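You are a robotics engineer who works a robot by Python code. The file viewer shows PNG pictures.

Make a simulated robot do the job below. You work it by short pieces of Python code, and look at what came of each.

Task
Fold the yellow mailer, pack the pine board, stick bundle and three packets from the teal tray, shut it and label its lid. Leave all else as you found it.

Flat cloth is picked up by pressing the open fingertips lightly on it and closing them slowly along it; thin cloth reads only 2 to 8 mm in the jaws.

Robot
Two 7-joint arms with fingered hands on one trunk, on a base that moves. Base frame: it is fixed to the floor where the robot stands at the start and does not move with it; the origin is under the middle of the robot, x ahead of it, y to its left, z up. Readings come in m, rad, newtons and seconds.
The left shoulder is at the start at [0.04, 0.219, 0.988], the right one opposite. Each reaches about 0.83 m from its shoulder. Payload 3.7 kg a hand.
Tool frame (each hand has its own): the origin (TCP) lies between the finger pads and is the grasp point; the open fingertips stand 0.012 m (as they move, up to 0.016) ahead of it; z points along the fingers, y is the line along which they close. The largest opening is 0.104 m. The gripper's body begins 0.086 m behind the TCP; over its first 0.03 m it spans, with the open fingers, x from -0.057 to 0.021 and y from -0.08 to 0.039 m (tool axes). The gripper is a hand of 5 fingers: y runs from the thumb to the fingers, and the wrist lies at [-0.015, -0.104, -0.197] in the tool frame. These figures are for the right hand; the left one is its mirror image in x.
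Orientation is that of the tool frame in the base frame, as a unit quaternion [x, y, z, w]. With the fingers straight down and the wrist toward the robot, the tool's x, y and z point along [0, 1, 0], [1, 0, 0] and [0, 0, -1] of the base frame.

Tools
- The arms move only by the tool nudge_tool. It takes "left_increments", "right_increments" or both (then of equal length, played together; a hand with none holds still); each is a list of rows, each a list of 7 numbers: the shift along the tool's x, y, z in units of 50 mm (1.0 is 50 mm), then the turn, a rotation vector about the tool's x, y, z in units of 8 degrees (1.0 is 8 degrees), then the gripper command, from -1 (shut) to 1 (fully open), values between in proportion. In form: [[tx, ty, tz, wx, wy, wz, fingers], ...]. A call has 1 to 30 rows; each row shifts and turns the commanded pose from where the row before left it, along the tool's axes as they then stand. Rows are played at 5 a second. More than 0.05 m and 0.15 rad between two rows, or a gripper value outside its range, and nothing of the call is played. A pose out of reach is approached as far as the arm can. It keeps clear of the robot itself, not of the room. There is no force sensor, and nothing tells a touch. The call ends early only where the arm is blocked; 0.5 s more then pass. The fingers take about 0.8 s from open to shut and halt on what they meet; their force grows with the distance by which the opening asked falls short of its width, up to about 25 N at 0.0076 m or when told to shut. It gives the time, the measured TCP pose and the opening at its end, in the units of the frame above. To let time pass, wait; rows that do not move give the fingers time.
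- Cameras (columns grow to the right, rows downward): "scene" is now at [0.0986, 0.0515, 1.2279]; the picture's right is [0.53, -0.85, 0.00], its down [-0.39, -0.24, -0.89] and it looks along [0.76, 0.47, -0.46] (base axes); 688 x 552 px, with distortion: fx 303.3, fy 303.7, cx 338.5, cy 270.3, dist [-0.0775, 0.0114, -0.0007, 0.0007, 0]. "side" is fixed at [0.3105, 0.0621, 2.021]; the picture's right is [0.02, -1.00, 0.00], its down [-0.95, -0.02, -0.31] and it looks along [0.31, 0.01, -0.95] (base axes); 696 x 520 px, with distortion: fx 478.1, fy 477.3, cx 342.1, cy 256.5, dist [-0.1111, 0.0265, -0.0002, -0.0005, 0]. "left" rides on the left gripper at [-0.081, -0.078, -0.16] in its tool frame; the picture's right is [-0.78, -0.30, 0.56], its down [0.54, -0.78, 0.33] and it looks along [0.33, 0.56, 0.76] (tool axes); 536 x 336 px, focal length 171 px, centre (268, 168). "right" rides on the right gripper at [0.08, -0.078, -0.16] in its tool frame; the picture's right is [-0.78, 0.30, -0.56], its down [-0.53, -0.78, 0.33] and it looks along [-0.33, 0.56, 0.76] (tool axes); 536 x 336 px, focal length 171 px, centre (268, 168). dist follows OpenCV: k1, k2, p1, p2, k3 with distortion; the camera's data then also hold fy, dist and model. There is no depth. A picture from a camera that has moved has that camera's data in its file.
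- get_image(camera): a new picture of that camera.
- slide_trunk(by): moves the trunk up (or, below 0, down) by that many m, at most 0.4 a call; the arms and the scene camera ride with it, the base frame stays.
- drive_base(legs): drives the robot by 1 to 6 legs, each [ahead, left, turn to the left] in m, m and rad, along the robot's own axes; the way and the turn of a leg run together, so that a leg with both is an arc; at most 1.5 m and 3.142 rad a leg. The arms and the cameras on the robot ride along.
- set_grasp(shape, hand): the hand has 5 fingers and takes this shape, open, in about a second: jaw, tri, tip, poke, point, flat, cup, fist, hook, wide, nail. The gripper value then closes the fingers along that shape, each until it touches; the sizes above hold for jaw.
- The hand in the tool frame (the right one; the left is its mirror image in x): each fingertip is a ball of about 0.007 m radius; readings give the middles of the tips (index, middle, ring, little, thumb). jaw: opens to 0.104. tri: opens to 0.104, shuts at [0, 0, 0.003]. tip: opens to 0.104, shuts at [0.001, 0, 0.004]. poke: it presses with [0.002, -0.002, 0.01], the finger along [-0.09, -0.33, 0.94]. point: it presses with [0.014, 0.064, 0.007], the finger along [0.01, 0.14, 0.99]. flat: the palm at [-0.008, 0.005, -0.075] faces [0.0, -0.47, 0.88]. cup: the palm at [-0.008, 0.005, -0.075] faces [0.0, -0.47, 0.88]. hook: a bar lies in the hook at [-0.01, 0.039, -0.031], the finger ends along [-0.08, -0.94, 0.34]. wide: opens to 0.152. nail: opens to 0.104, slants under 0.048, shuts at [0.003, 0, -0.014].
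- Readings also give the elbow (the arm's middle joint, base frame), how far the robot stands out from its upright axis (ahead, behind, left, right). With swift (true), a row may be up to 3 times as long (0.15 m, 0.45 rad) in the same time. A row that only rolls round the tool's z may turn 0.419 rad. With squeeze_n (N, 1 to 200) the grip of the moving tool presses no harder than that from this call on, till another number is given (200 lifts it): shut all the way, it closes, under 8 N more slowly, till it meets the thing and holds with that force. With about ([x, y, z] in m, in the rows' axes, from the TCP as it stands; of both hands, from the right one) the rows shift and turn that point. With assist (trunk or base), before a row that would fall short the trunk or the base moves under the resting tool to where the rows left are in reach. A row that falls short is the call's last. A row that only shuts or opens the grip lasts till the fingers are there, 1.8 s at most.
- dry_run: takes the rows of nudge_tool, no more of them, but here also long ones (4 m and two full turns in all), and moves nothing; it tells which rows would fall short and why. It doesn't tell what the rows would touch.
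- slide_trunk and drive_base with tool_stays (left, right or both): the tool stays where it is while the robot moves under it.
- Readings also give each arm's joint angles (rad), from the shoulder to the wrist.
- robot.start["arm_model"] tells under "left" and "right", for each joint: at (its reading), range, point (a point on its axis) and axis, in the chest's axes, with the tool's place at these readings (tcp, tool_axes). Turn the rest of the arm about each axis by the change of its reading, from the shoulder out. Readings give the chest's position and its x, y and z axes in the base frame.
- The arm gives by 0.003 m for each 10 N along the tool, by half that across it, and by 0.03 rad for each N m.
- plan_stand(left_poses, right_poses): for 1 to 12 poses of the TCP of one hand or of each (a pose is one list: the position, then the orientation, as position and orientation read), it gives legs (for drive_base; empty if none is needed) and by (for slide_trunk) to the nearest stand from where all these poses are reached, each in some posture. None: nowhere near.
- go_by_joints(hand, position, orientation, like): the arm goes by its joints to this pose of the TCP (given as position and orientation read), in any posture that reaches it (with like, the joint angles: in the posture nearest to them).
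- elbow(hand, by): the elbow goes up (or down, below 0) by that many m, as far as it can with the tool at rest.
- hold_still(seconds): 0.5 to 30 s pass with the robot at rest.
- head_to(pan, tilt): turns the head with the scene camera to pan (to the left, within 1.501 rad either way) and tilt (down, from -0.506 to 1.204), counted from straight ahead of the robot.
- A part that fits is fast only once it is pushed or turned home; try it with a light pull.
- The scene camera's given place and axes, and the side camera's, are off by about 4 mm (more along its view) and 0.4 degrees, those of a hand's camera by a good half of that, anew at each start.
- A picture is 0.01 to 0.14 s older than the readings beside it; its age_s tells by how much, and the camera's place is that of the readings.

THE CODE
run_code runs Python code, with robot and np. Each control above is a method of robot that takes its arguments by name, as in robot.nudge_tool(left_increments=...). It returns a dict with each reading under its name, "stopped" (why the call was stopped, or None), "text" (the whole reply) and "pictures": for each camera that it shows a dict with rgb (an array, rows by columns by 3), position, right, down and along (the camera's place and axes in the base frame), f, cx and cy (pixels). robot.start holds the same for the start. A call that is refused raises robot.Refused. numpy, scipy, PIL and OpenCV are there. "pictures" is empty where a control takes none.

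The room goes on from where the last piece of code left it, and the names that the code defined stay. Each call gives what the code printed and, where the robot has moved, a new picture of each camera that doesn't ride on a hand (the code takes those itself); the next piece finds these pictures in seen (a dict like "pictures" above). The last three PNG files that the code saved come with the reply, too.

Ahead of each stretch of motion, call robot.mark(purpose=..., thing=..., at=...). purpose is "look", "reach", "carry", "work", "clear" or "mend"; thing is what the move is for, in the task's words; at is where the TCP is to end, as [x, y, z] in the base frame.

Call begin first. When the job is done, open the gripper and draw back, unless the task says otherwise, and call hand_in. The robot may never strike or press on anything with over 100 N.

Request:
begin()

```text
The code runs in /workdir/runs/start0.
clock: 0.0
left_position: [0.2943, 0.3767, 1.05]
left_orientation: [0.707, 0.708, -0.001, 0.0]
left_finger_gap: 0.1037
left_shape: jaw
left_fingertips: [[-0.0064, 0.0582, 0.0035], [0.0107, 0.059, 0.0037], [0.0284, 0.06, 0.0004], [0.0426, 0.0564, -0.0188], [0.0005, -0.059, 0.0023]]
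left_joint angles: [0.735, 2.002, 0.051, 2.077, 2.014, -1.487, 0.476]
left_elbow: [-0.0338, 0.5071, 1.0985]
right_position: [0.4166, 0.0853, 1.0436]
right_orientation: [0.707, 0.707, 0.0, 0.0]
right_finger_gap: 0.1038
right_shape: jaw
right_fingertips: [[0.0061, 0.0576, 0.0031], [-0.0111, 0.0586, 0.0036], [-0.0278, 0.0591, -0.0002], [-0.0439, 0.0561, -0.0188], [0.0008, -0.0591, 0.0019]]
right_joint angles: [2.143, 0.049, -1.36, 1.52, -1.656, 1.773, -1.686]
right_elbow: [0.3066, -0.2152, 1.1635]
trunk travel left (down, up): [-0.225, 0.246]
robot x, y, heading: [0.004, 0.0022, 0.005]
stands out: [0.493, 0.428, 0.586, 0.277]
chest position: [0.0, 0.0011, 0.9887]
chest axes: [[1.0, 0.0, 0.0], [0.0, 1.0, -0.0022], [0.0, 0.0022, 1.0]]
head pan, tilt: [0.557, 0.475]
at 0 s; pictures: scene, side
```

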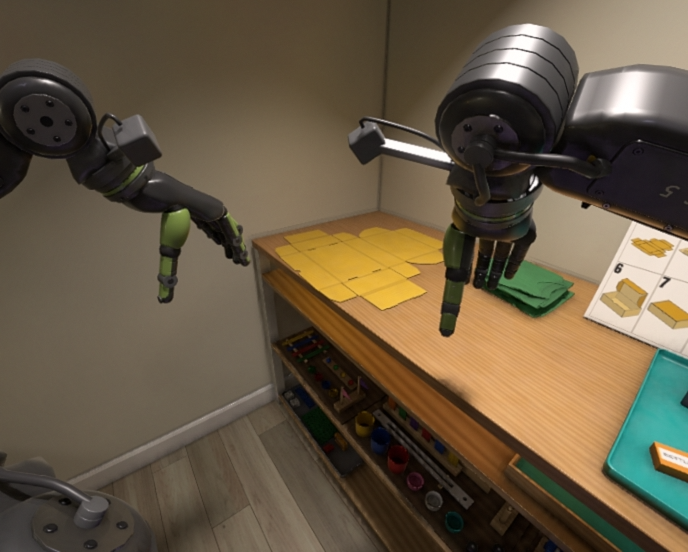

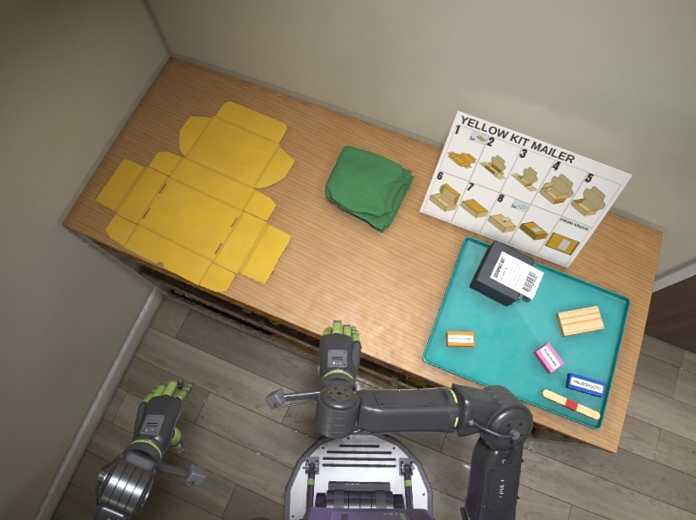

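```python
import numpy as np, cv2, json
from PIL import Image
s=robot.start
for k,v in s.items():
    if k not in('pictures','text'): print(k, v)
for k,p in s['pictures'].items():
    print(k,{a:(b if a!='rgb' else b.shape) for a,b in p.items()})
def crop(img,box,sc,name):
    im=Image.fromarray(img).crop(box); im=im.resize((int(im.width*sc),int(im.height*sc)),Image.LANCZOS); im.save(name)
side=s['pictures']['side']['rgb']
crop(side,(410,100,645,280),5,'a.png')
crop(side,(80,85,310,305),4.5,'b.png')
crop(side,(410,225,645,440),4.5,'c.png')
```

```text
stopped None
clock 0.0
left_position [0.2943, 0.3767, 1.05]
left_orientation [0.707, 0.708, -0.001, 0.0]
left_finger_gap 0.1037
left_shape jaw
left_fingertips [[-0.0064, 0.0582, 0.0035], [0.0107, 0.059, 0.0037], [0.0284, 0.06, 0.0004], [0.0426, 0.0564, -0.0188], [0.0005, -0.059, 0.0023]]
left_joint angles [0.735, 2.002, 0.051, 2.077, 2.014, -1.487, 0.476]
left_elbow [-0.0338, 0.5071, 1.0985]
right_position [0.4166, 0.0853, 1.0436]
right_orientation [0.707, 0.707, 0.0, 0.0]
right_finger_gap 0.1038
right_shape jaw
right_fingertips [[0.0061, 0.0576, 0.0031], [-0.0111, 0.0586, 0.0036], [-0.0278, 0.0591, -0.0002], [-0.0439, 0.0561, -0.0188], [0.0008, -0.0591, 0.0019]]
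right_joint angles [2.143, 0.049, -1.36, 1.52, -1.656, 1.773, -1.686]
right_elbow [0.3066, -0.2152, 1.1635]
trunk travel left (down, up) [-0.225, 0.246]
robot x, y, heading [0.004, 0.0022, 0.005]
stands out [0.493, 0.428, 0.586, 0.277]
chest position [0.0, 0.0011, 0.9887]
chest axes [[1.0, 0.0, 0.0], [0.0, 1.0, -0.0022], [0.0, 0.0022, 1.0]]
head pan, tilt [0.557, 0.475]
arm_model {'left': {'at': [0.73391, 2.00102, 0.04992, 2.07607, 2.01394, -1.4865, 0.47717], 'range': [[-1.15192, 2.96706], [-0.40143, 2.56563], [-2.56563, 2.56563], [0.03491, 2.51327], [-2.86234, 2.86234], [-2.00713, 2.00713], [-3.00197, 3.00197]], 'point': [[0.04, 0.1485, 0.0009], [0.04, 0.217, 0.0011], [0.0134, 0.3034, 0.0307], [-0.0344, 0.5046, 0.114], [0.0386, 0.4773, 0.1697], [0.1894, 0.3858, 0.2621], [0.2225, 0.386, 0.2182]], 'axis': [[0.0, -1.0, -0.0022], [0.7425, -0.0015, 0.6698], [0.2794, -0.9082, -0.3117], [0.6451, 0.418, -0.6397], [-0.7576, 0.4592, -0.4639], [-0.3668, -0.8873, -0.2795], [-0.6019, -0.0027, 0.7986]], 'slides': [False, False, False, False, False, False, False], 'tcp': [0.2939, 0.3715, 0.0648], 'tool_axes': [[0.0, 1.0, 0.0034], [1.0, 0.0, 0.0001], [0.0001, 0.0034, -1.0]]}, 'right': {'at': [2.14326, 0.04852, -1.35891, 1.52001, -1.65597, 1.7736, -1.68581], 'range': [[-1.15192, 2.96706], [-0.40143, 2.56563], [-2.56563, 2.56563], [0.03491, 2.51327], [-2.86234, 2.86234], [-2.00713, 2.00713], [-3.00197, 3.00197]], 'point': [[0.04, -0.1528, 0.0003], [0.04, -0.2213, 0.0001], [0.1199, -0.226, 0.0516], [0.3049, -0.2175, 0.1758], [0.3188, -0.1284, 0.2081], [0.3125, 0.0652, 0.2543], [0.3456, 0.0653, 0.2103]], 'axis': [[0.0, -1.0, -0.0022], [0.5417, 0.0018, -0.8406], [0.8396, -0.0497, 0.5409], [-0.5381, -0.2119, 0.8158], [-0.0313, 0.9722, 0.2319], [-0.7934, 0.1169, -0.5974], [0.6017, 0.0026, -0.7987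]], 'slides': [False, False, False, False, False, False, False], 'tcp': [0.417, 0.0808, 0.0571], 'tool_axes': [[0.0001, 1.0, 0.0034], [1.0, -0.0001, -0.0001], [-0.0001, 0.0034, -1.0]]}}
scene {'position': array([0.0986, 0.0515, 1.2279]), 'right': array([ 0.5281, -0.8492,  0.0018]), 'down': array([-0.3883, -0.2434, -0.8888]), 'along': array([ 0.7552,  0.4686, -0.4583]), 'f': 303.3, 'cx': 338.5, 'cy': 270.3, 'fy': 303.7, 'dist': array([-0.0775,  0.0114, -0.0007,  0.0007,  0.    ]), 'model': 'radial', 'age_s': 0.115, 'rgb': (552, 688, 3)}
right {'position': array([0.3394, 0.1659, 1.203 ]), 'right': array([ 0.2967, -0.7762,  0.5563]), 'down': array([-0.7762, -0.5353, -0.333 ]), 'along': array([ 0.5562, -0.333 , -0.7613]), 'f': 171.1, 'cx': 268.0, 'cy': 168.0, 'age_s': 0.103, 'rgb': (336, 536, 3)}
left {'position': array([0.2158, 0.2961, 1.2097]), 'right': array([-0.2971, -0.7759, -0.5565]), 'down': array([-0.7763,  0.5357, -0.3324]), 'along': array([ 0.556 ,  0.3332, -0.7615]), 'f': 171.1, 'cx': 268.0, 'cy': 168.0, 'age_s': 0.123, 'rgb': (336, 536, 3)}
side {'position': array([0.3105, 0.0621, 2.021 ]), 'right': array([ 0.0176, -0.9998,  0.    ]), 'down': array([-0.9495, -0.0167, -0.3133]), 'along': array([ 0.3132,  0.0055, -0.9497]), 'f': 478.1, 'cx': 342.1, 'cy': 256.5, 'fy': 477.3, 'dist': array([-0.1111,  0.0265, -0.0002, -0.0005,  0.    ]), 'model': 'radial', 'age_s': 0.11, 'rgb': (520, 696, 3)}
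at 0 s; pictures: a.png, b.png, c.png
```

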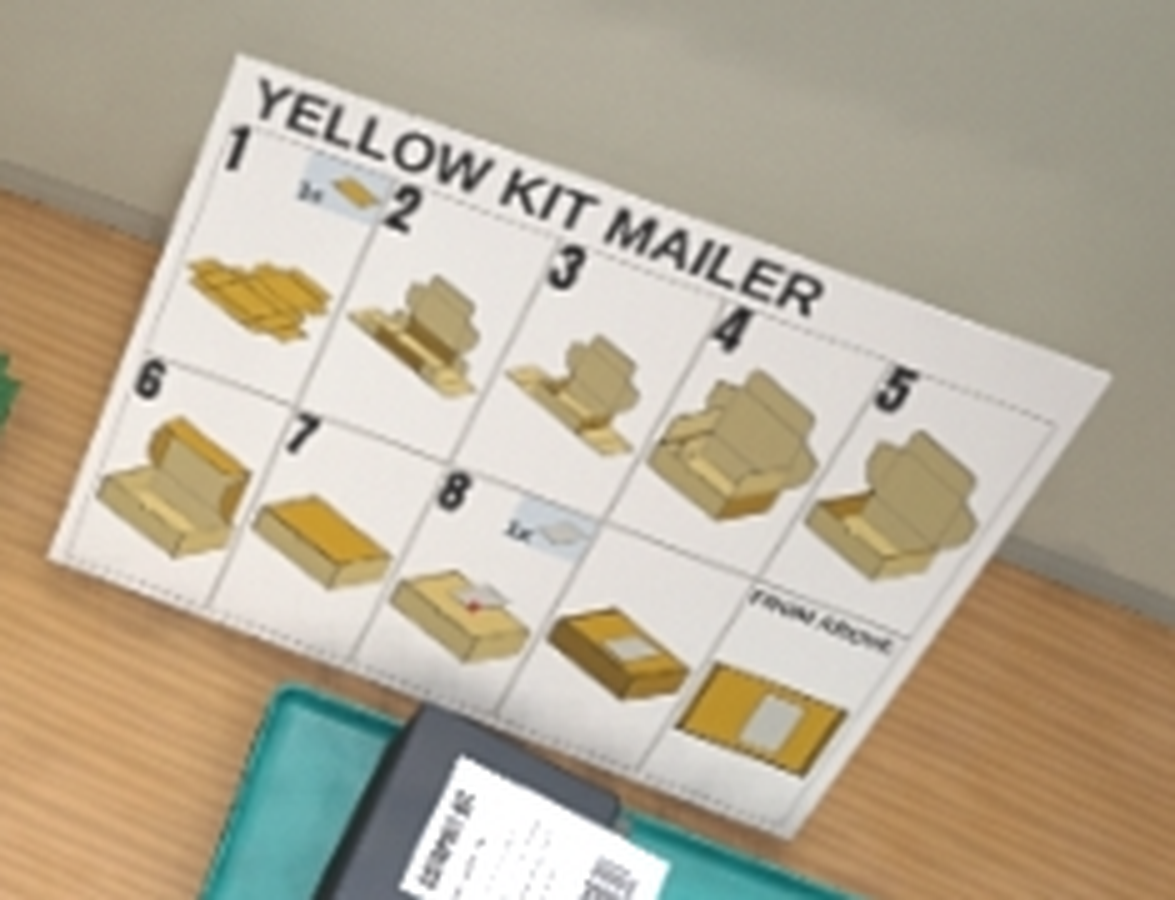

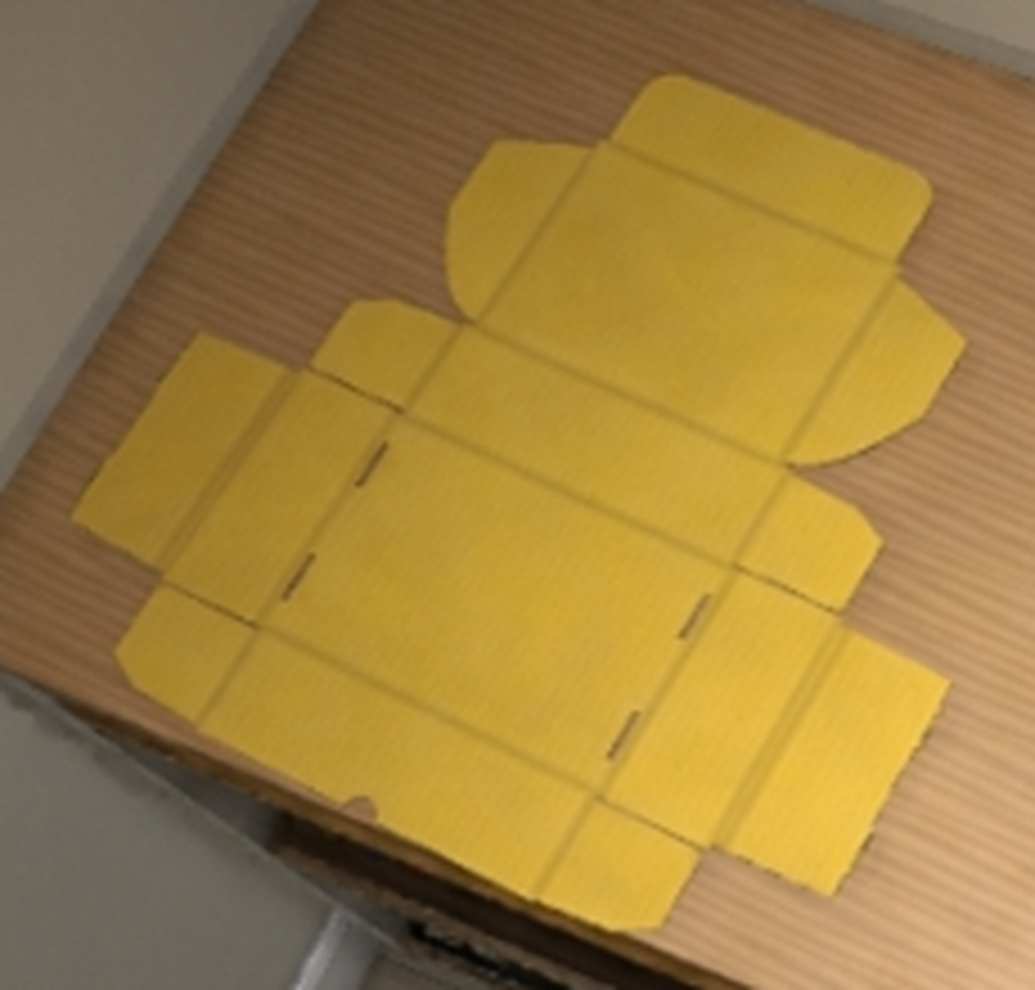

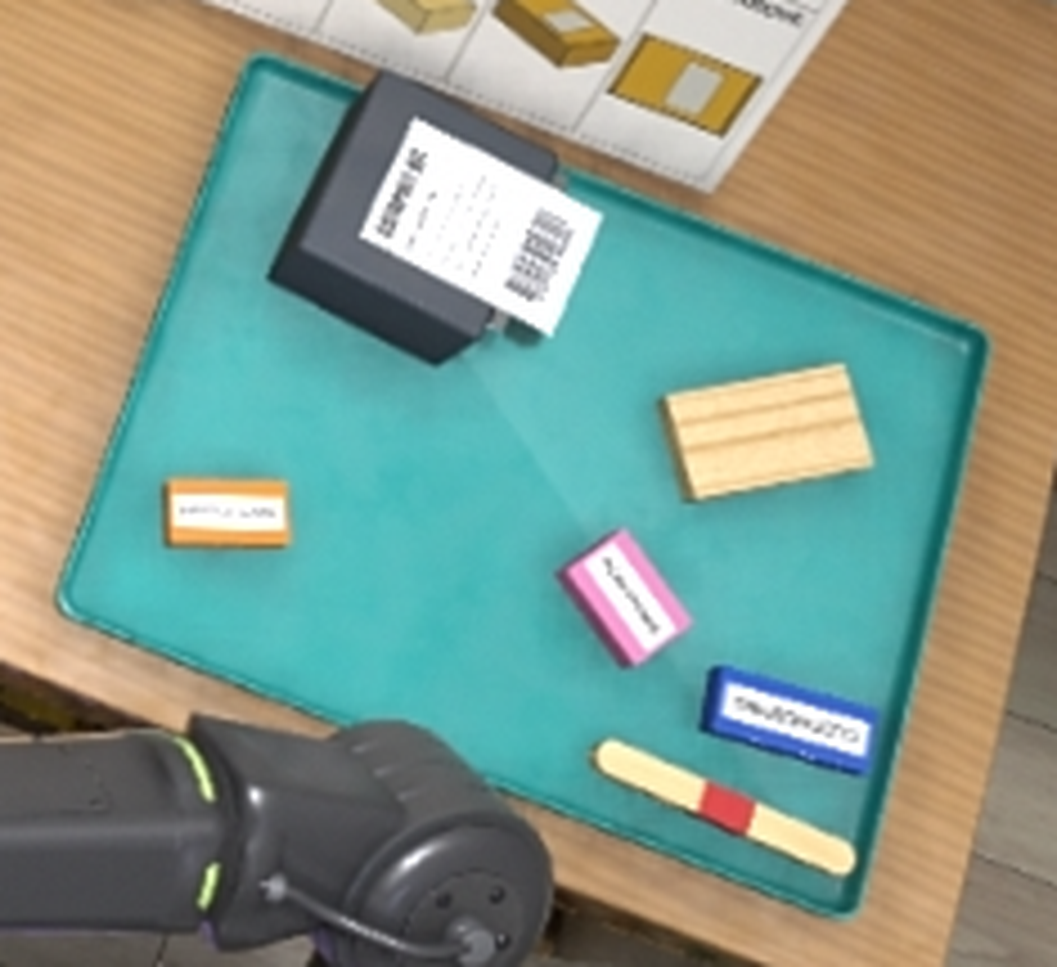

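```python
from scipy.spatial.transform import Rotation as Rot
def ray(p,uv):
    uv=np.array(uv,float).reshape(-1,2)
    K=np.array([[p['f'],0,p['cx']],[0,p.get('fy',p['f']),p['cy']],[0,0,1]])
    d=np.array(p.get('dist',np.zeros(5)),float)
    n=cv2.undistortPointsIter(uv.reshape(-1,1,2),K,d,None,None,(3,100,1e-9)).reshape(-1,2)
    r=n[:,:1]*np.array(p['right'])+n[:,1:]*np.array(p['down'])+np.array(p['along'])
    return r/np.linalg.norm(r,axis=1,keepdims=True)
def onz(p,uv,z):
    r=ray(p,uv); o=np.array(p['position']); t=(z-o[2])/r[:,2]
    return o+r*t[:,None]
def proj(p,X):
    X=np.array(X,float).reshape(-1,3)-np.array(p['position'])
    c=np.stack([X@p['right'],X@p['down'],X@p['along']],1)
    K=np.array([[p['f'],0,p['cx']],[0,p.get('fy',p['f']),p['cy']],[0,0,1]])
    d=np.array(p.get('dist',np.zeros(5)),float)
    return cv2.projectPoints(c,np.zeros(3),np.zeros(3),K,d)[0].reshape(-1,2)
def tri(obs):
    A=np.zeros((3,3));b=np.zeros(3)
    for p,uv in obs:
        r=ray(p,uv)[0];M=np.eye(3)-np.outer(r,r);A+=M;b+=M@np.array(p['position'])
    X=np.linalg.solve(A,b)
    return X,[np.round(proj(p,X)[0]-uv,1) for p,uv in obs]
P0=s['pictures']
crop(P0['scene']['rgb'],(240,200,480,330),5,'a.png')
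crop(P0['left']['rgb'],(0,0,536,336),2,'b.png')
crop(P0['right']['rgb'],(0,0,536,336),2,'c.png')
```

```text
at 0 s; pictures: a.png, b.png, c.png
```

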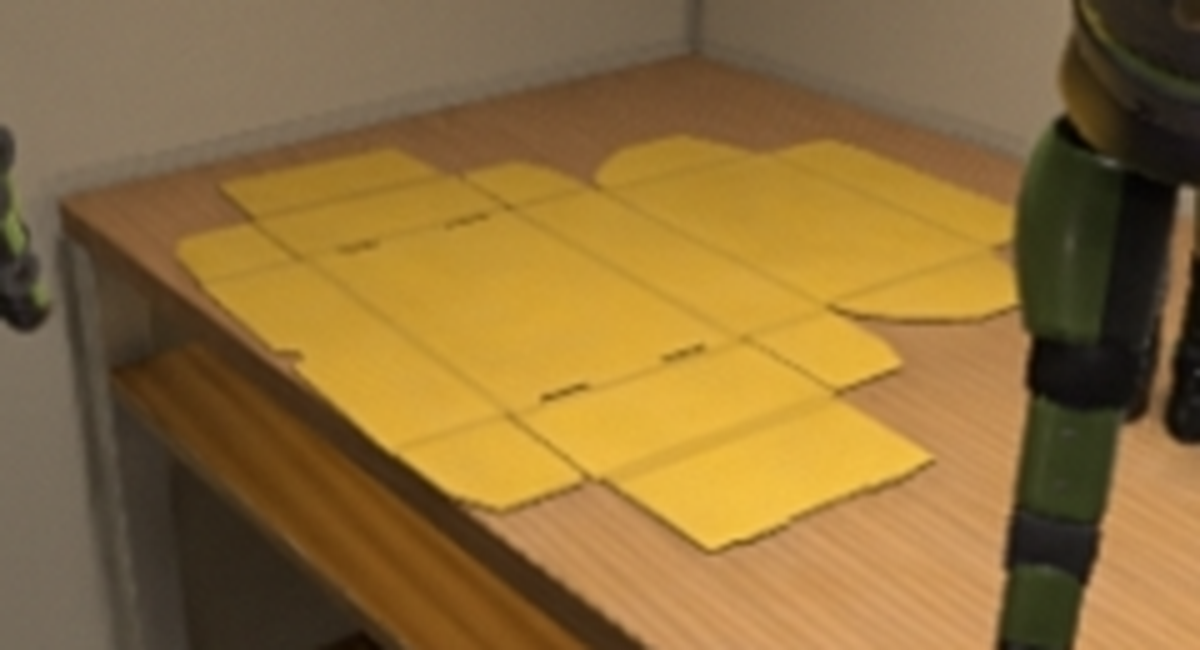

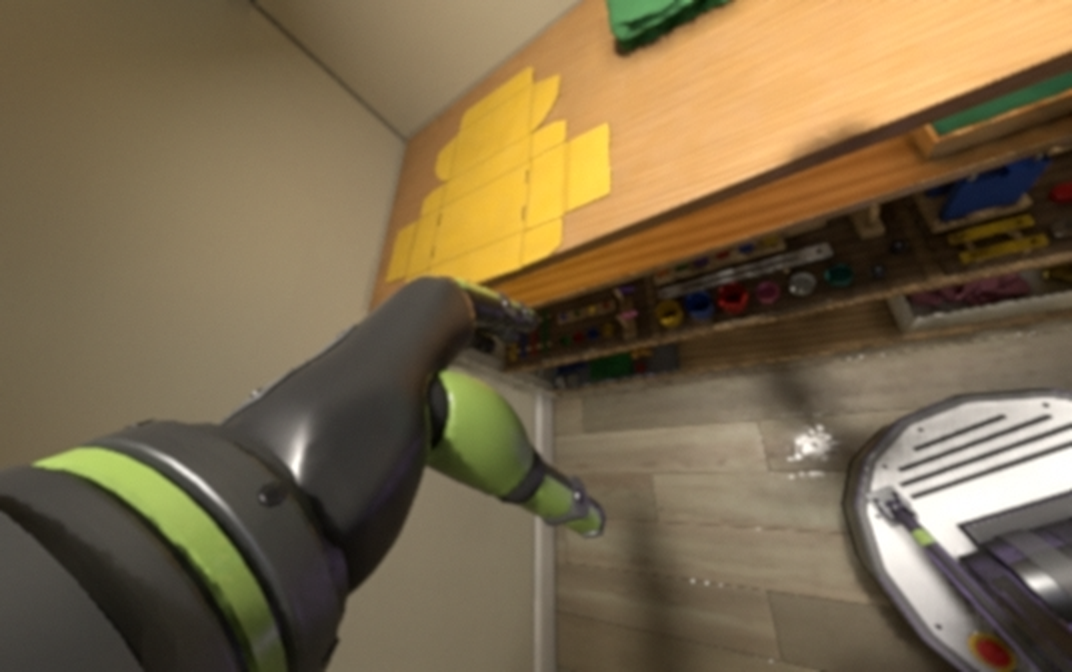

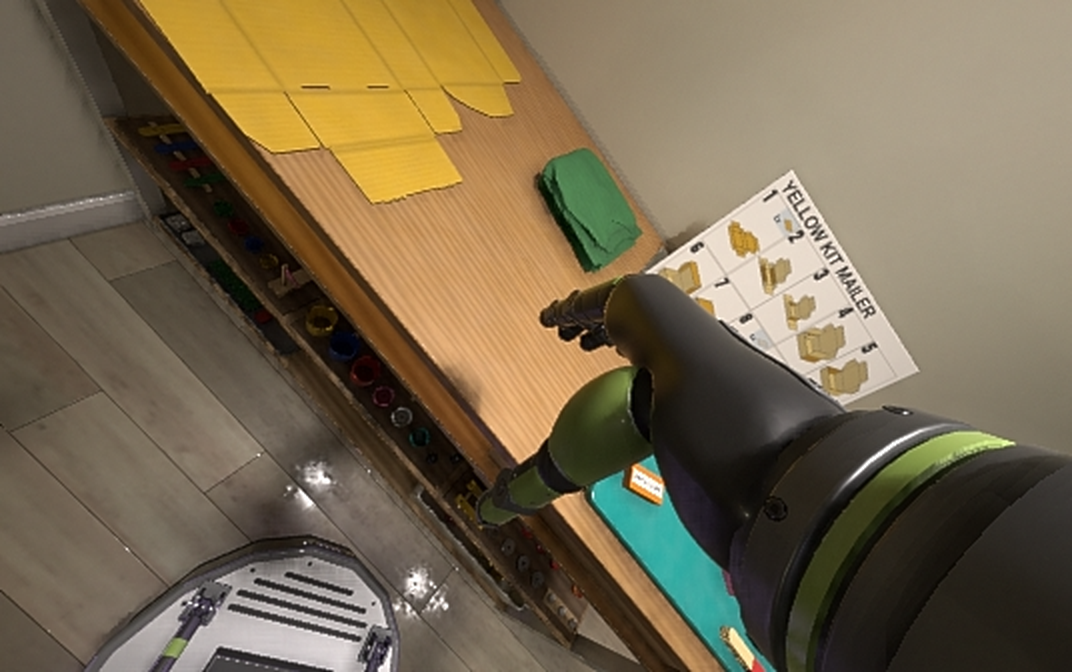

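```python
def sd(c): return np.array([80+c[0]/4.5,85+c[1]/4.5])
def sc(c): return np.array([240+c[0]/5,200+c[1]/5])
def hc(c): return np.array(c)/2
pts={'FL':[((258,627)),(300,259),None],'BL':[(403,411),(510,207),None],'BR':[(738,567),(745,338),(405,88)],'FR':[(598,797),(510,414),(287,93)],
'Rin_f':[(832,895),(712,550),(371,203)],'Rin_b':[(950,682),(934,460),(463,181)],'Lin_f':[(71,518),(219,186),None],'Lin_b':[(200,333),(395,149),None],'lidBR':[(788,465),(832,307),(443,89)]}
for k,(a,b,c) in pts.items():
    o=[(P0['side'],sd(a)),(P0['scene'],sc(b))]
    if c: o.append((P0['right'],hc(c)))
    X,e=tri(o);print(k,X.round(4),e)
print(tri([(P0['side'],np.array([63,223])),(P0['scene'],sc((60,203)))]))
print(tri([(P0['side'],np.array([170,57])),(P0['scene'],sc((695,53)))]))
```

```text
FL [0.7847 0.6252 0.8377] [array([ 1. , -0.5]), array([-0.9, -0.1])]
BL [0.93   0.5557 0.8385] [array([ 0.7, -0.2]), array([-0.5, -0.1])]
BR [0.8235 0.3346 0.8457] [array([ 0.1, -0.3]), array([-0.3, -1.1]), array([-0.1,  1.6])]
FR [0.6795 0.4023 0.8441] [array([ 1. , -0.7]), array([-0.3, -0.7]), array([-1.4,  0.6])]
Rin_f [0.6229 0.264  0.8432] [array([ 0.3, -0.4]), array([-0.8, -0.7]), array([0.1, 1. ])]
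Rin_b [0.7531 0.2028 0.8427] [array([ 0.6, -0.3]), array([-0.4, -0.8]), array([-0.5,  0.7])]
Lin_f [0.8577 0.7584 0.8365] [array([ 1.3, -0.7]), array([-1.1, -0.1])]
Lin_b [0.9882 0.6966 0.8366] [array([ 1.5, -0.6]), array([-1.2, -0.1])]
lidBR [0.8931 0.3085 0.8418] [array([ 0.9, -0.2]), array([-0.3, -0.5]), array([-0.6,  0.2])]
(array([0.79077084, 0.84951429, 0.82685443]), [array([ 0.8, -0.4]), array([-0.7, -0. ])])
(array([1.35718918, 0.61835562, 0.83362285]), [array([ 1.5, -0.3]), array([-1. , -0.1])])
at 0 s; pictures: none, as the robot has not moved
```

```python
def topview(p,origin,ang,ur,vr,z,res=0.001,grid=0.05,name=None):
    # u: to the right, v: away ; ang = heading of v in base
    ev=np.array([np.cos(ang),np.sin(ang),0]);eu=np.array([np.sin(ang),-np.cos(ang),0])
    us=np.arange(ur[0],ur[1],res);vs=np.arange(vr[1],vr[0],-res)
    U,V=np.meshgrid(us,vs)
    X=np.array([origin[0],origin[1],z])+U[...,None]*eu+V[...,None]*ev
    Xf=X.reshape(-1,3)-np.array(p['position'])
    c=np.stack([Xf@p['right'],Xf@p['down'],Xf@p['along']],1)
    x=c[:,0]/c[:,2];y=c[:,1]/c[:,2];d=np.array(p.get('dist',np.zeros(5)));r2=x*x+y*y
    k=1+d[0]*r2+d[1]*r2*r2
    xd=x*k+2*d[2]*x*y+d[3]*(r2+2*x*x);yd=y*k+d[2]*(r2+2*y*y)+2*d[3]*x*y
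    mx=(xd*p['f']+p['cx']-0.5);my=(yd*p.get('fy',p['f'])+p['cy']-0.5)
    mx[c[:,2]<=0.01]=-10
    im=cv2.remap(p['rgb'],mx.reshape(U.shape).astype('f4'),my.reshape(U.shape).astype('f4'),cv2.INTER_CUBIC)
    if grid:
        ov=im.copy()
        for g in np.arange(np.ceil(ur[0]/grid)*grid,ur[1],grid):
            i=int(round((g-ur[0])/res));cv2.line(ov,(i,0),(i,im.shape[0]),(0,0,255),1);cv2.putText(im,'%d'%round(g*1000),(i+2,12),0,0.4,(255,255,255),1)
        for g in np.arange(np.ceil(vr[0]/grid)*grid,vr[1],grid):
            i=int(round((vr[1]-g)/res));cv2.line(ov,(0,i),(im.shape[1],i),(0,0,255),1);cv2.putText(im,'%d'%round(g*1000),(2,i-2),0,0.4,(255,255,255),1)
        im=cv2.addWeighted(im,0.75,ov,0.25,0)
    if name: Image.fromarray(im).save(name)
    return im
Z=0.84
C=np.array([onz(P0['side'],sd(pts[k][0]),Z)[0] for k in ['FL','BL','BR','FR']]);print(C)
c0=C.mean(0);print(c0)
for a,b in [(0,1),(3,2),(0,3),(1,2)]:
    d=C[b]-C[a];print(np.linalg.norm(d),np.degrees(np.arctan2(d[1],d[0])))
T=onz(P0['side'],[[63,223],[170,57],[617,453],[662,232]],Z);print(T)
d=T[2]-T[0];print(np.degrees(np.arctan2(d[1],d[0])))
topview(P0['side'],c0,np.radians(-25),(-0.33,0.33),(-0.2,0.45),Z,0.0006,0.05,'a.png')
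topview(P0['side'],c0,np.radians(-22),(-0.45,1.3),(-0.9,0.6),Z,0.0015,0.1,'b.png');
```

```text
[[0.78228754 0.62655673 0.84      ]
 [0.92849712 0.55675538 0.84      ]
 [0.82488945 0.33606226 0.84      ]
 [0.67857026 0.40597117 0.84      ]]
[0.80356109 0.48133639 0.84      ]
0.1620168877889582 -25.520093821321684
0.16216214994380643 -25.537705326018187
0.24375245634308937 -115.1824740171714
0.24380319968711783 -115.14840761912932
[[ 0.78406352  0.84271361  0.84      ]
 [ 1.3502015   0.61992405  0.84      ]
 [ 0.21294724 -0.6013706   0.84      ]
 [ 0.78751625 -0.82120716  0.84      ]]
-111.57814426557651
at 0 s; pictures: a.png, b.png
```

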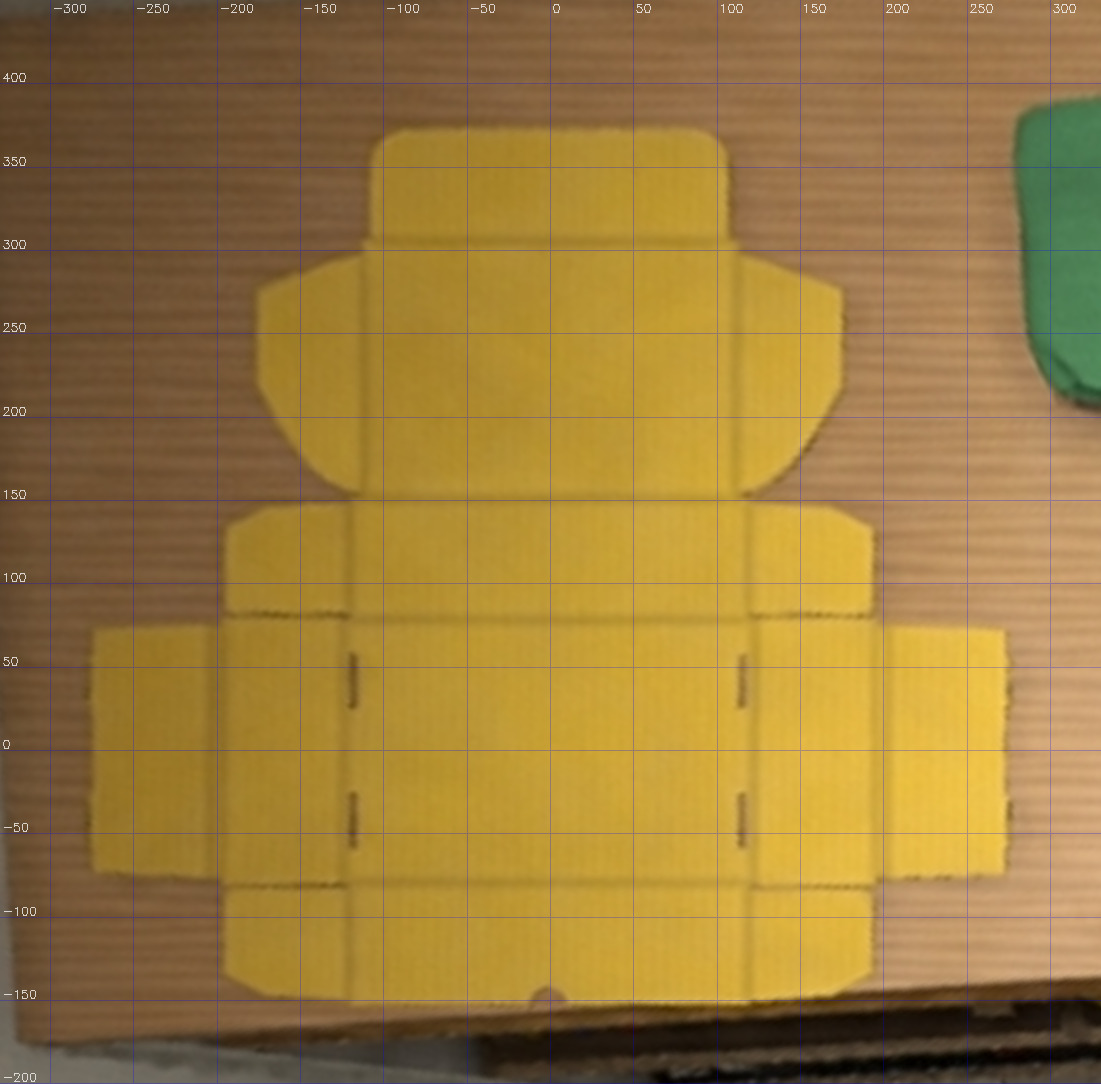

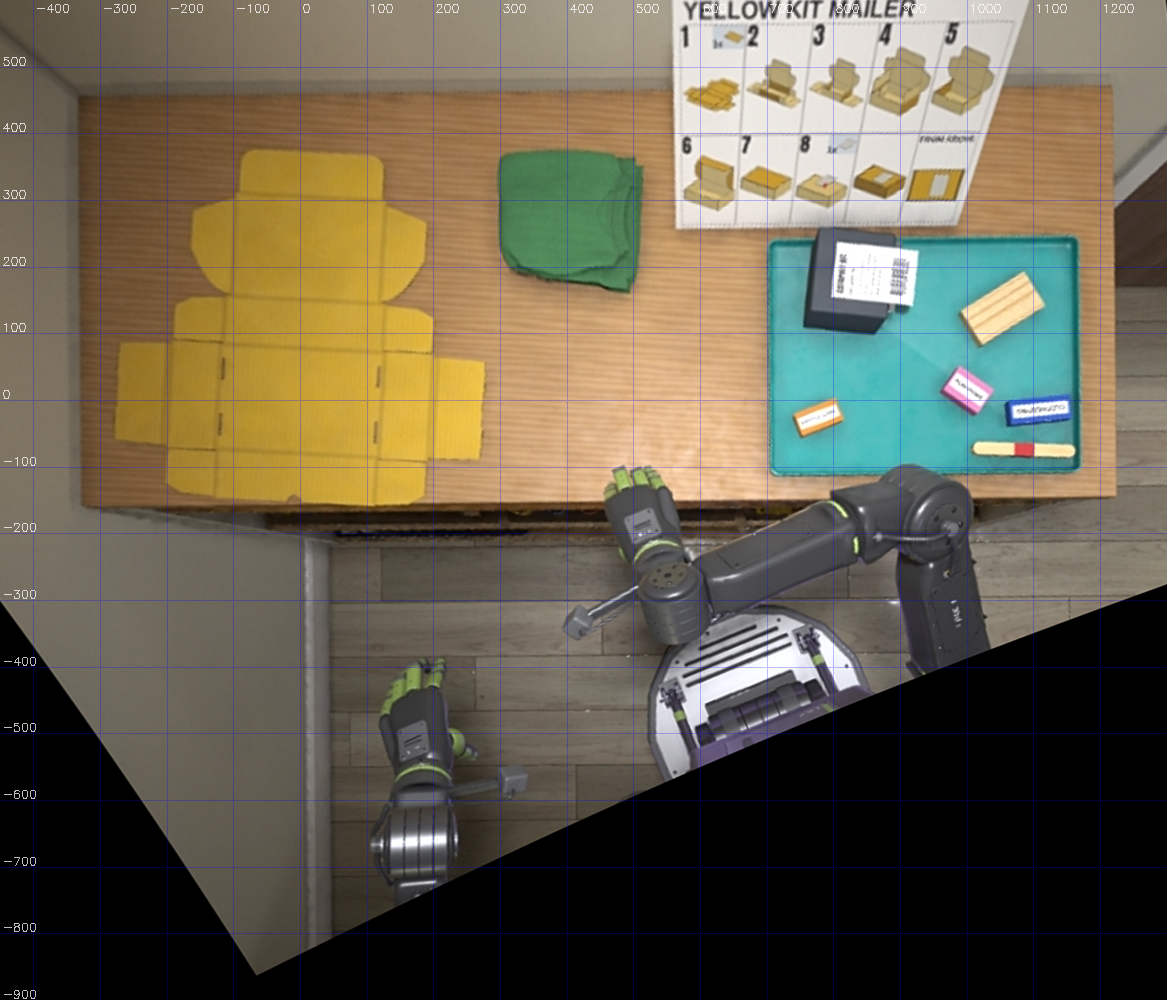

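```python
def pic(cam,n=1):
    acc=None
    for i in range(n):
        r=robot.get_image(camera=cam);p=r['pictures'][cam]
        acc=p['rgb'].astype('f4') if acc is None else acc+p['rgb']
    p=dict(p);p['rgb']=(acc/n+0.5).astype('u1');return p
import time
t=time.time()
ps=pic('scene',4);pr=pic('right',4);print(time.time()-t)
r=robot.get_image(camera='side');print(r['text']);print(r.keys())
def gam(im,g=0.6): return (255*(im/255.)**g).astype('u1')
crop(gam(ps['rgb']),(410,180,570,350),6,'a.png')
crop(gam(ps['rgb']),(100,150,270,320),6,'b.png')
crop(gam(pr['rgb']),(220,120,360,280),6,'c.png')
print([a for a in dir(robot) if not a.startswith('_')])
```

```text
6.62322998046875
taken
dict_keys(['stopped', 'text', 'taken', 'pictures'])
['Refused', 'start']
at 0 s; pictures: a.png, b.png, c.png
```

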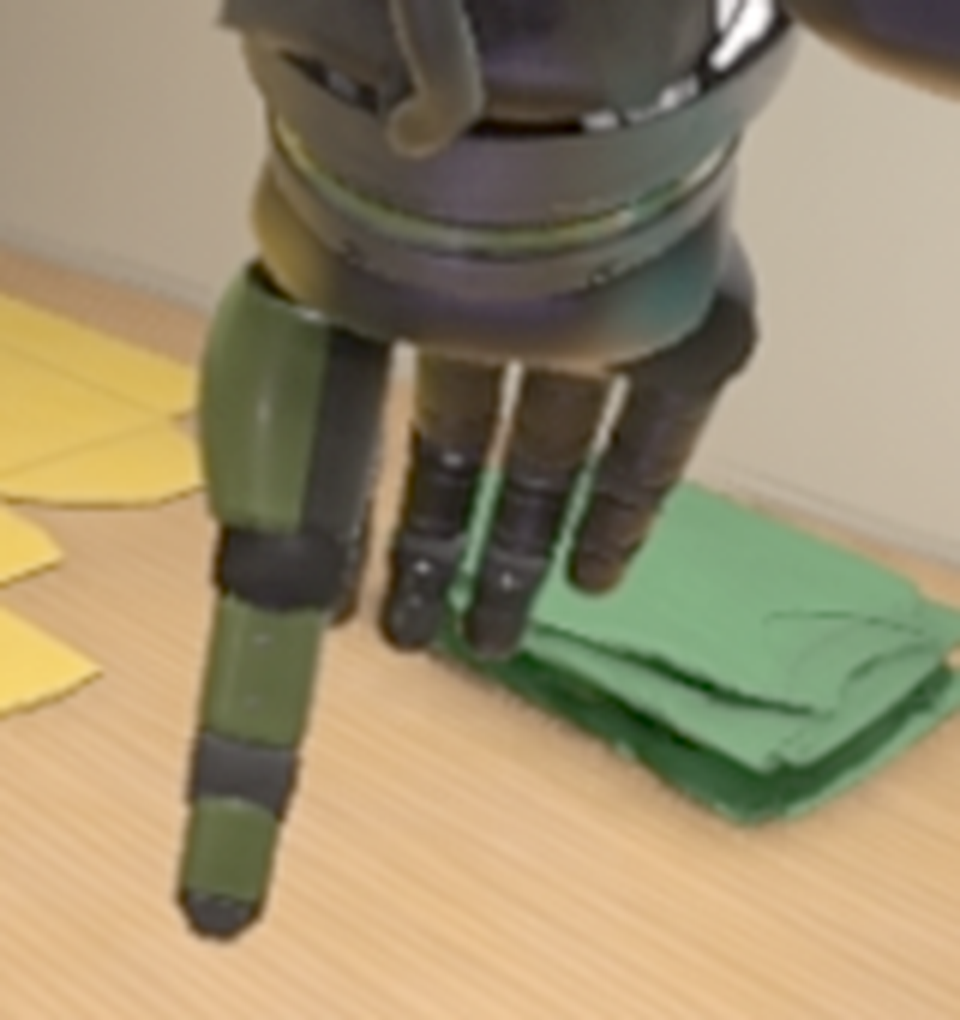

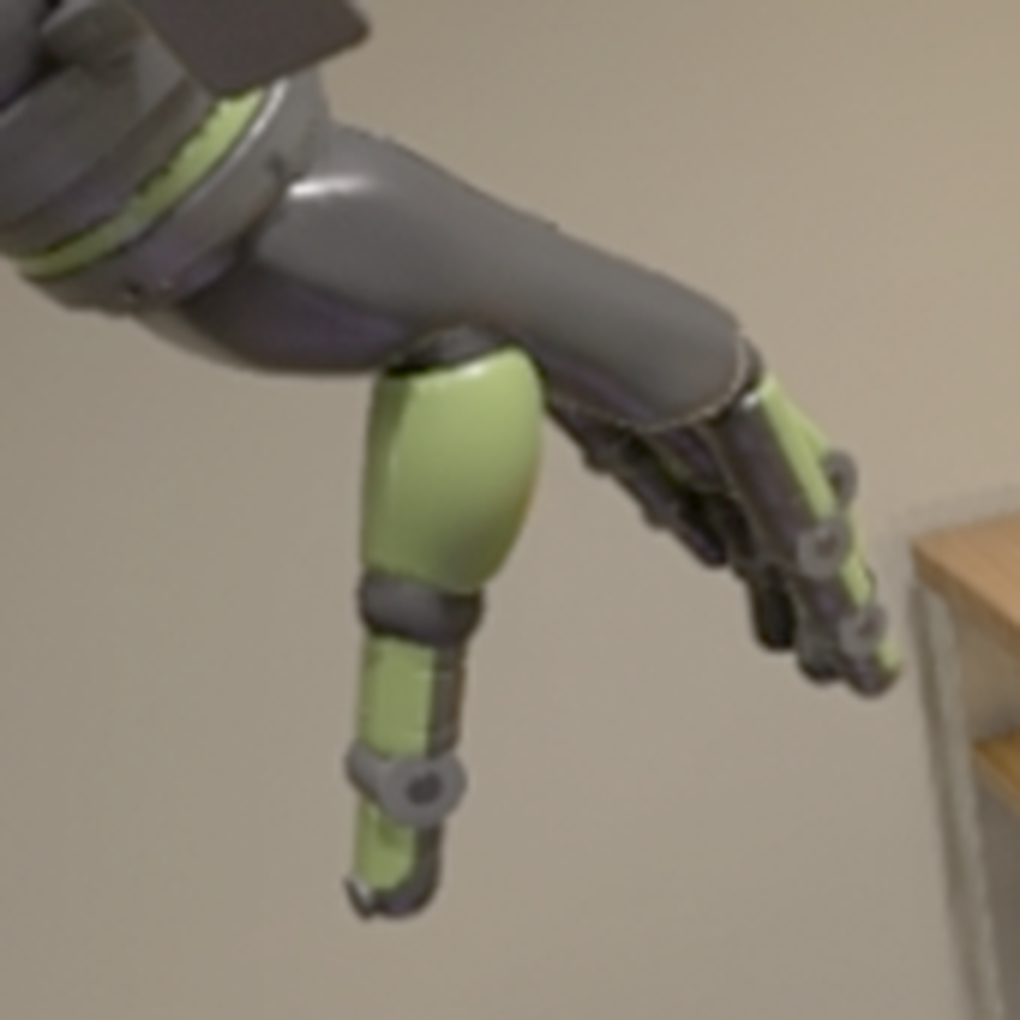

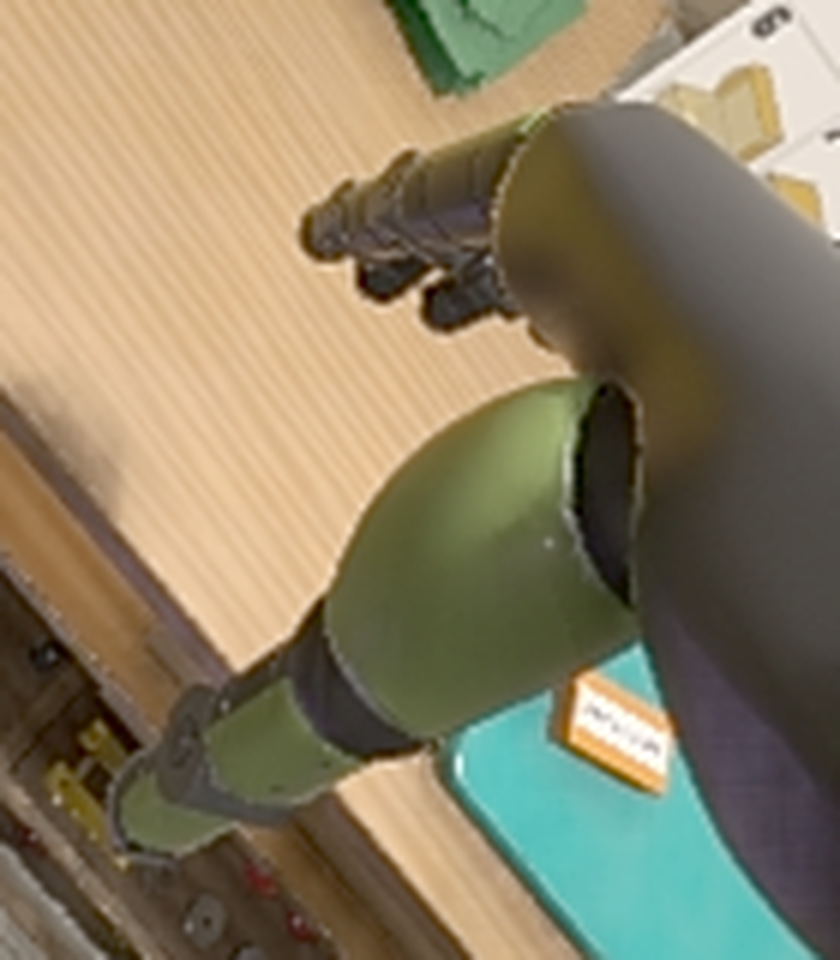

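```python
AM=s['arm_model']
def fk(side,q):
    m=AM[side];R=np.eye(3);t=np.zeros(3);pts=[];axs=[]
    for i in range(7):
        a=np.array(m['axis'][i]);p=np.array(m['point'][i])
        pts.append(R@p+t);axs.append(R@a)
        Ri=Rot.from_rotvec(a/np.linalg.norm(a)*(q[i]-m['at'][i])).as_matrix()
        t=R@(p-Ri@p)+t;R=R@Ri
    return R@np.array(m['tcp'])+t,R@np.array(m['tool_axes']).T,np.array(pts),np.array(axs)
print(fk('left',s['left_joint angles'])[:2])
# table frame
TH=np.radians(-21.6)
EV=np.array([np.cos(TH),np.sin(TH),0]);EU=np.array([np.sin(TH),-np.cos(TH),0]);EW=np.array([0,0,1.])
RT=np.stack([EU,EV,EW],1);OT=np.array([c0[0],c0[1],0.84])
def T2W(p): return np.array(p)@RT.T+OT
def W2T(p): return (np.array(p)-OT)@RT
print('table corners',W2T(T).round(3))
for z in (0.15,0.25,0.35): print(z,onz(P0['side'],[[362,434],[285,500],[432,500]],z).round(3))
print('robot',W2T([0,0,0]))
print('wall/floor',W2T(onz(P0['side'],[[163,297],[58,503]],0.0)).round(3))
print('cloth',W2T(onz(P0['side'],[[345,147],[325,193],[332,203],[383,231],[412,172]],0.85)).round(3))
r=robot.dry_run(left_increments=[[0,1,0,0,0,0,1]]*3);print(r)
```

```text
(array([0.29351493, 0.37142951, 0.0652155 ]), array([[ 0.00109236,  0.99999855,  0.00131301],
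       [ 0.99998794, -0.00109971,  0.00587194],
       [ 0.00587338,  0.00130657, -0.99998768]]))
table corners [[-0.329 -0.151 -0.   ]
 [-0.33   0.457 -0.   ]
 [ 1.224 -0.151 -0.   ]
 [ 1.217  0.465 -0.   ]]
0.15 [[ 0.232 -0.014  0.15 ]
 [-0.006  0.263  0.15 ]
 [ 0.001 -0.27   0.15 ]]
0.25 [[ 0.236 -0.009  0.25 ]
 [ 0.011  0.252  0.25 ]
 [ 0.018 -0.252  0.25 ]]
0.35 [[ 0.24  -0.005  0.35 ]
 [ 0.028  0.242  0.35 ]
 [ 0.034 -0.234  0.35 ]]
robot [ 0.74334582 -0.56994047 -0.84      ]
wall/floor [[-0.34  -0.165 -0.84 ]
 [-0.338 -1.095 -0.84 ]]
cloth [[0.306 0.355 0.01 ]
 [0.311 0.202 0.01 ]
 [0.34  0.182 0.01 ]
 [0.495 0.159 0.01 ]
 [0.506 0.353 0.01 ]]
{'stopped': None, 'text': 'every row is in reach\nleft fingertips at the last pose, as now bent (base frame): [[0.502, 0.369, 1.048], [0.503, 0.386, 1.047], [0.504, 0.403, 1.051], [0.501, 0.418, 1.07], [0.385, 0.375, 1.049]]', 'every row is in reach': '', 'left fingertips at the last pose, as now bent (base frame)': [[0.502, 0.369, 1.048], [0.503, 0.386, 1.047], [0.504, 0.403, 1.051], [0.501, 0.418, 1.07], [0.385, 0.375, 1.049]], 'pictures': {}}
at 0 s; pictures: scene, side
```

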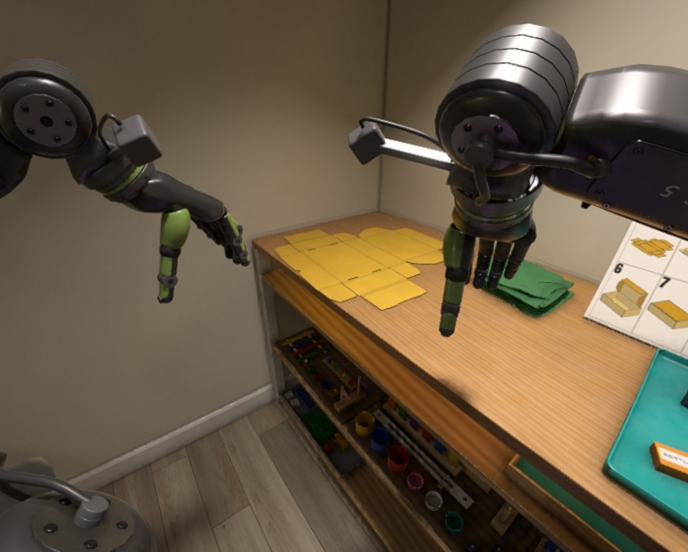

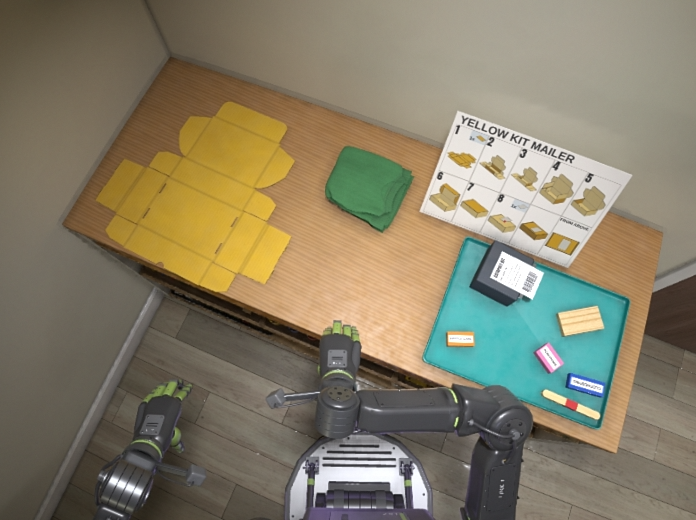

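```python
ST=dict(s)
def upd(r):
    for k,v in r.items():
        if k not in('pictures','text'): ST[k]=v
    return r
def mark(purpose,thing,atT):
    robot.mark(purpose=purpose,thing=thing,at=[float(x) for x in np.round(T2W(atT),4)])
def leg_to(u,v,head):
    x,y,h=ST['robot x, y, heading'];g=T2W([u,v,0])[:2]-[x,y]
    d=np.array([[np.cos(h),np.sin(h)],[-np.sin(h),np.cos(h)]])@g;th=head-h
    V=np.eye(2) if abs(th)<1e-4 else np.array([[np.sin(th),np.cos(th)-1],[1-np.cos(th),np.sin(th)]])/th
    a=np.linalg.solve(V,d);return [float(a[0]),float(a[1]),float(th)]
mark('reach','yellow mailer',[-0.03,-0.01,0.01])
r=upd(robot.slide_trunk(by=0.17))
l=leg_to(0.33,-0.52,TH);print(l)
r=upd(robot.drive_base(legs=[l]))
r=upd(robot.head_to(pan=0.3,tilt=0.8))
print(r['text'])
print(W2T(list(ST['robot x, y, heading'][:2])+[0.84]),W2T(ST['left_position']),W2T(ST['right_position']),W2T(ST['left_elbow']))
```

```text
[0.1247332426449441, 0.3958494846712301, -0.3819911184307752]
clock: 7.0
left_position: [0.5957, 0.5879, 1.2202]
left_orientation: [0.826, 0.563, -0.001, 0.001]
left_finger_gap: 0.1037
left_shape: jaw
left_fingertips: [[-0.0064, 0.0582, 0.0035], [0.0107, 0.059, 0.0037], [0.0284, 0.06, 0.0004], [0.0426, 0.0564, -0.0188], [0.0005, -0.059, 0.0023]]
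left_joint angles: [0.728, 2.004, 0.056, 2.072, 2.018, -1.485, 0.476]
left_elbow: [0.3349, 0.8302, 1.2695]
right_position: [0.6043, 0.2737, 1.2133]
right_orientation: [0.826, 0.563, 0.0, 0.0]
right_finger_gap: 0.1038
right_shape: jaw
right_fingertips: [[0.0061, 0.0576, 0.0031], [-0.0111, 0.0586, 0.0036], [-0.0278, 0.0591, -0.0002], [-0.0439, 0.0561, -0.0188], [0.0008, -0.0591, 0.0019]]
right_joint angles: [2.147, 0.047, -1.36, 1.515, -1.655, 1.775, -1.689]
right_elbow: [0.3875, 0.035, 1.3326]
trunk travel left (down, up): [-0.394, 0.078]
robot x, y, heading: [0.1851, 0.3486, -0.373]
stands out: [0.494, 0.348, 0.586, 0.276]
chest position: [0.1855, 0.3473, 1.1571]
chest axes: [[0.9309, -0.3653, -0.0007], [0.3653, 0.9309, -0.0022], [0.0014, 0.0018, 1.0]]
head pan, tilt: [0.302, 0.799]
[ 0.35108588 -0.52616706  0.        ] [-0.02256157 -0.23249304  0.3802    ] [ 0.26640833 -0.10883223  0.3733    ] [-0.15183953 -0.56417533  0.4295    ]
at 7 s; pictures: scene, side
```

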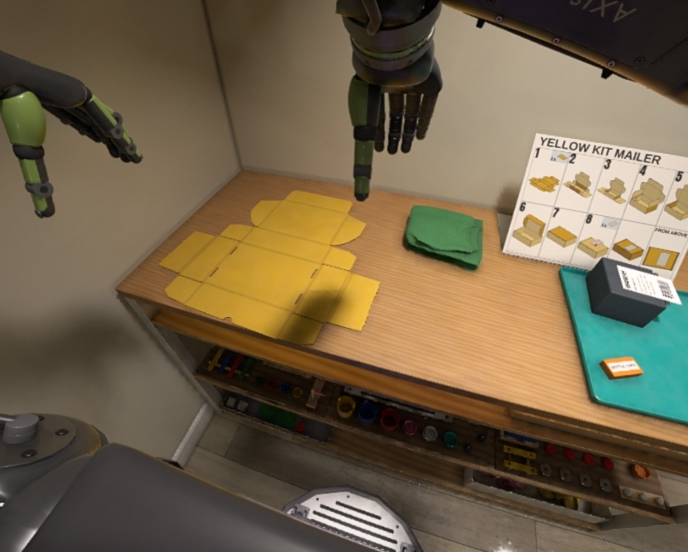

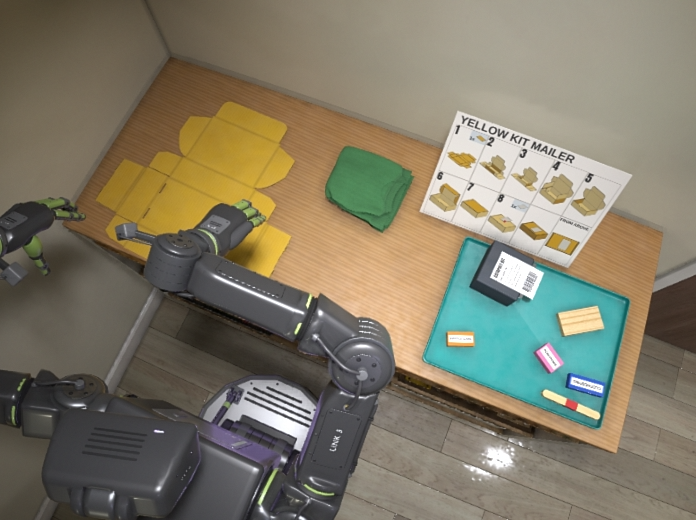

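```python
S1=pic('scene',4);D1=pic('side',2);R1=pic('right',3);L1=pic('left',2)
print({k:v for k,v in S1.items() if k!='rgb'})
topview(S1,c0,np.radians(-25.3),(-0.33,0.33),(-0.2,0.45),0.84,0.0006,0.05,'a.png')
topview(R1,c0,np.radians(-25.3),(-0.33,0.33),(-0.2,0.45),0.84,0.0006,0.05,'b.png')
crop(S1['rgb'],(490,125,688,285),5,'c.png')
```

```text
{'position': array([0.2863, 0.3342, 1.3683]), 'right': array([-0.0726, -0.9974,  0.0019]), 'down': array([-0.7155,  0.0508, -0.6967]), 'along': array([ 0.6948, -0.052 , -0.7173]), 'f': 303.3, 'cx': 338.5, 'cy': 270.3, 'fy': 303.7, 'dist': array([-0.0775,  0.0114, -0.0007,  0.0007,  0.    ]), 'model': 'radial', 'age_s': 0.13}
at 7 s; pictures: a.png, b.png, c.png
```

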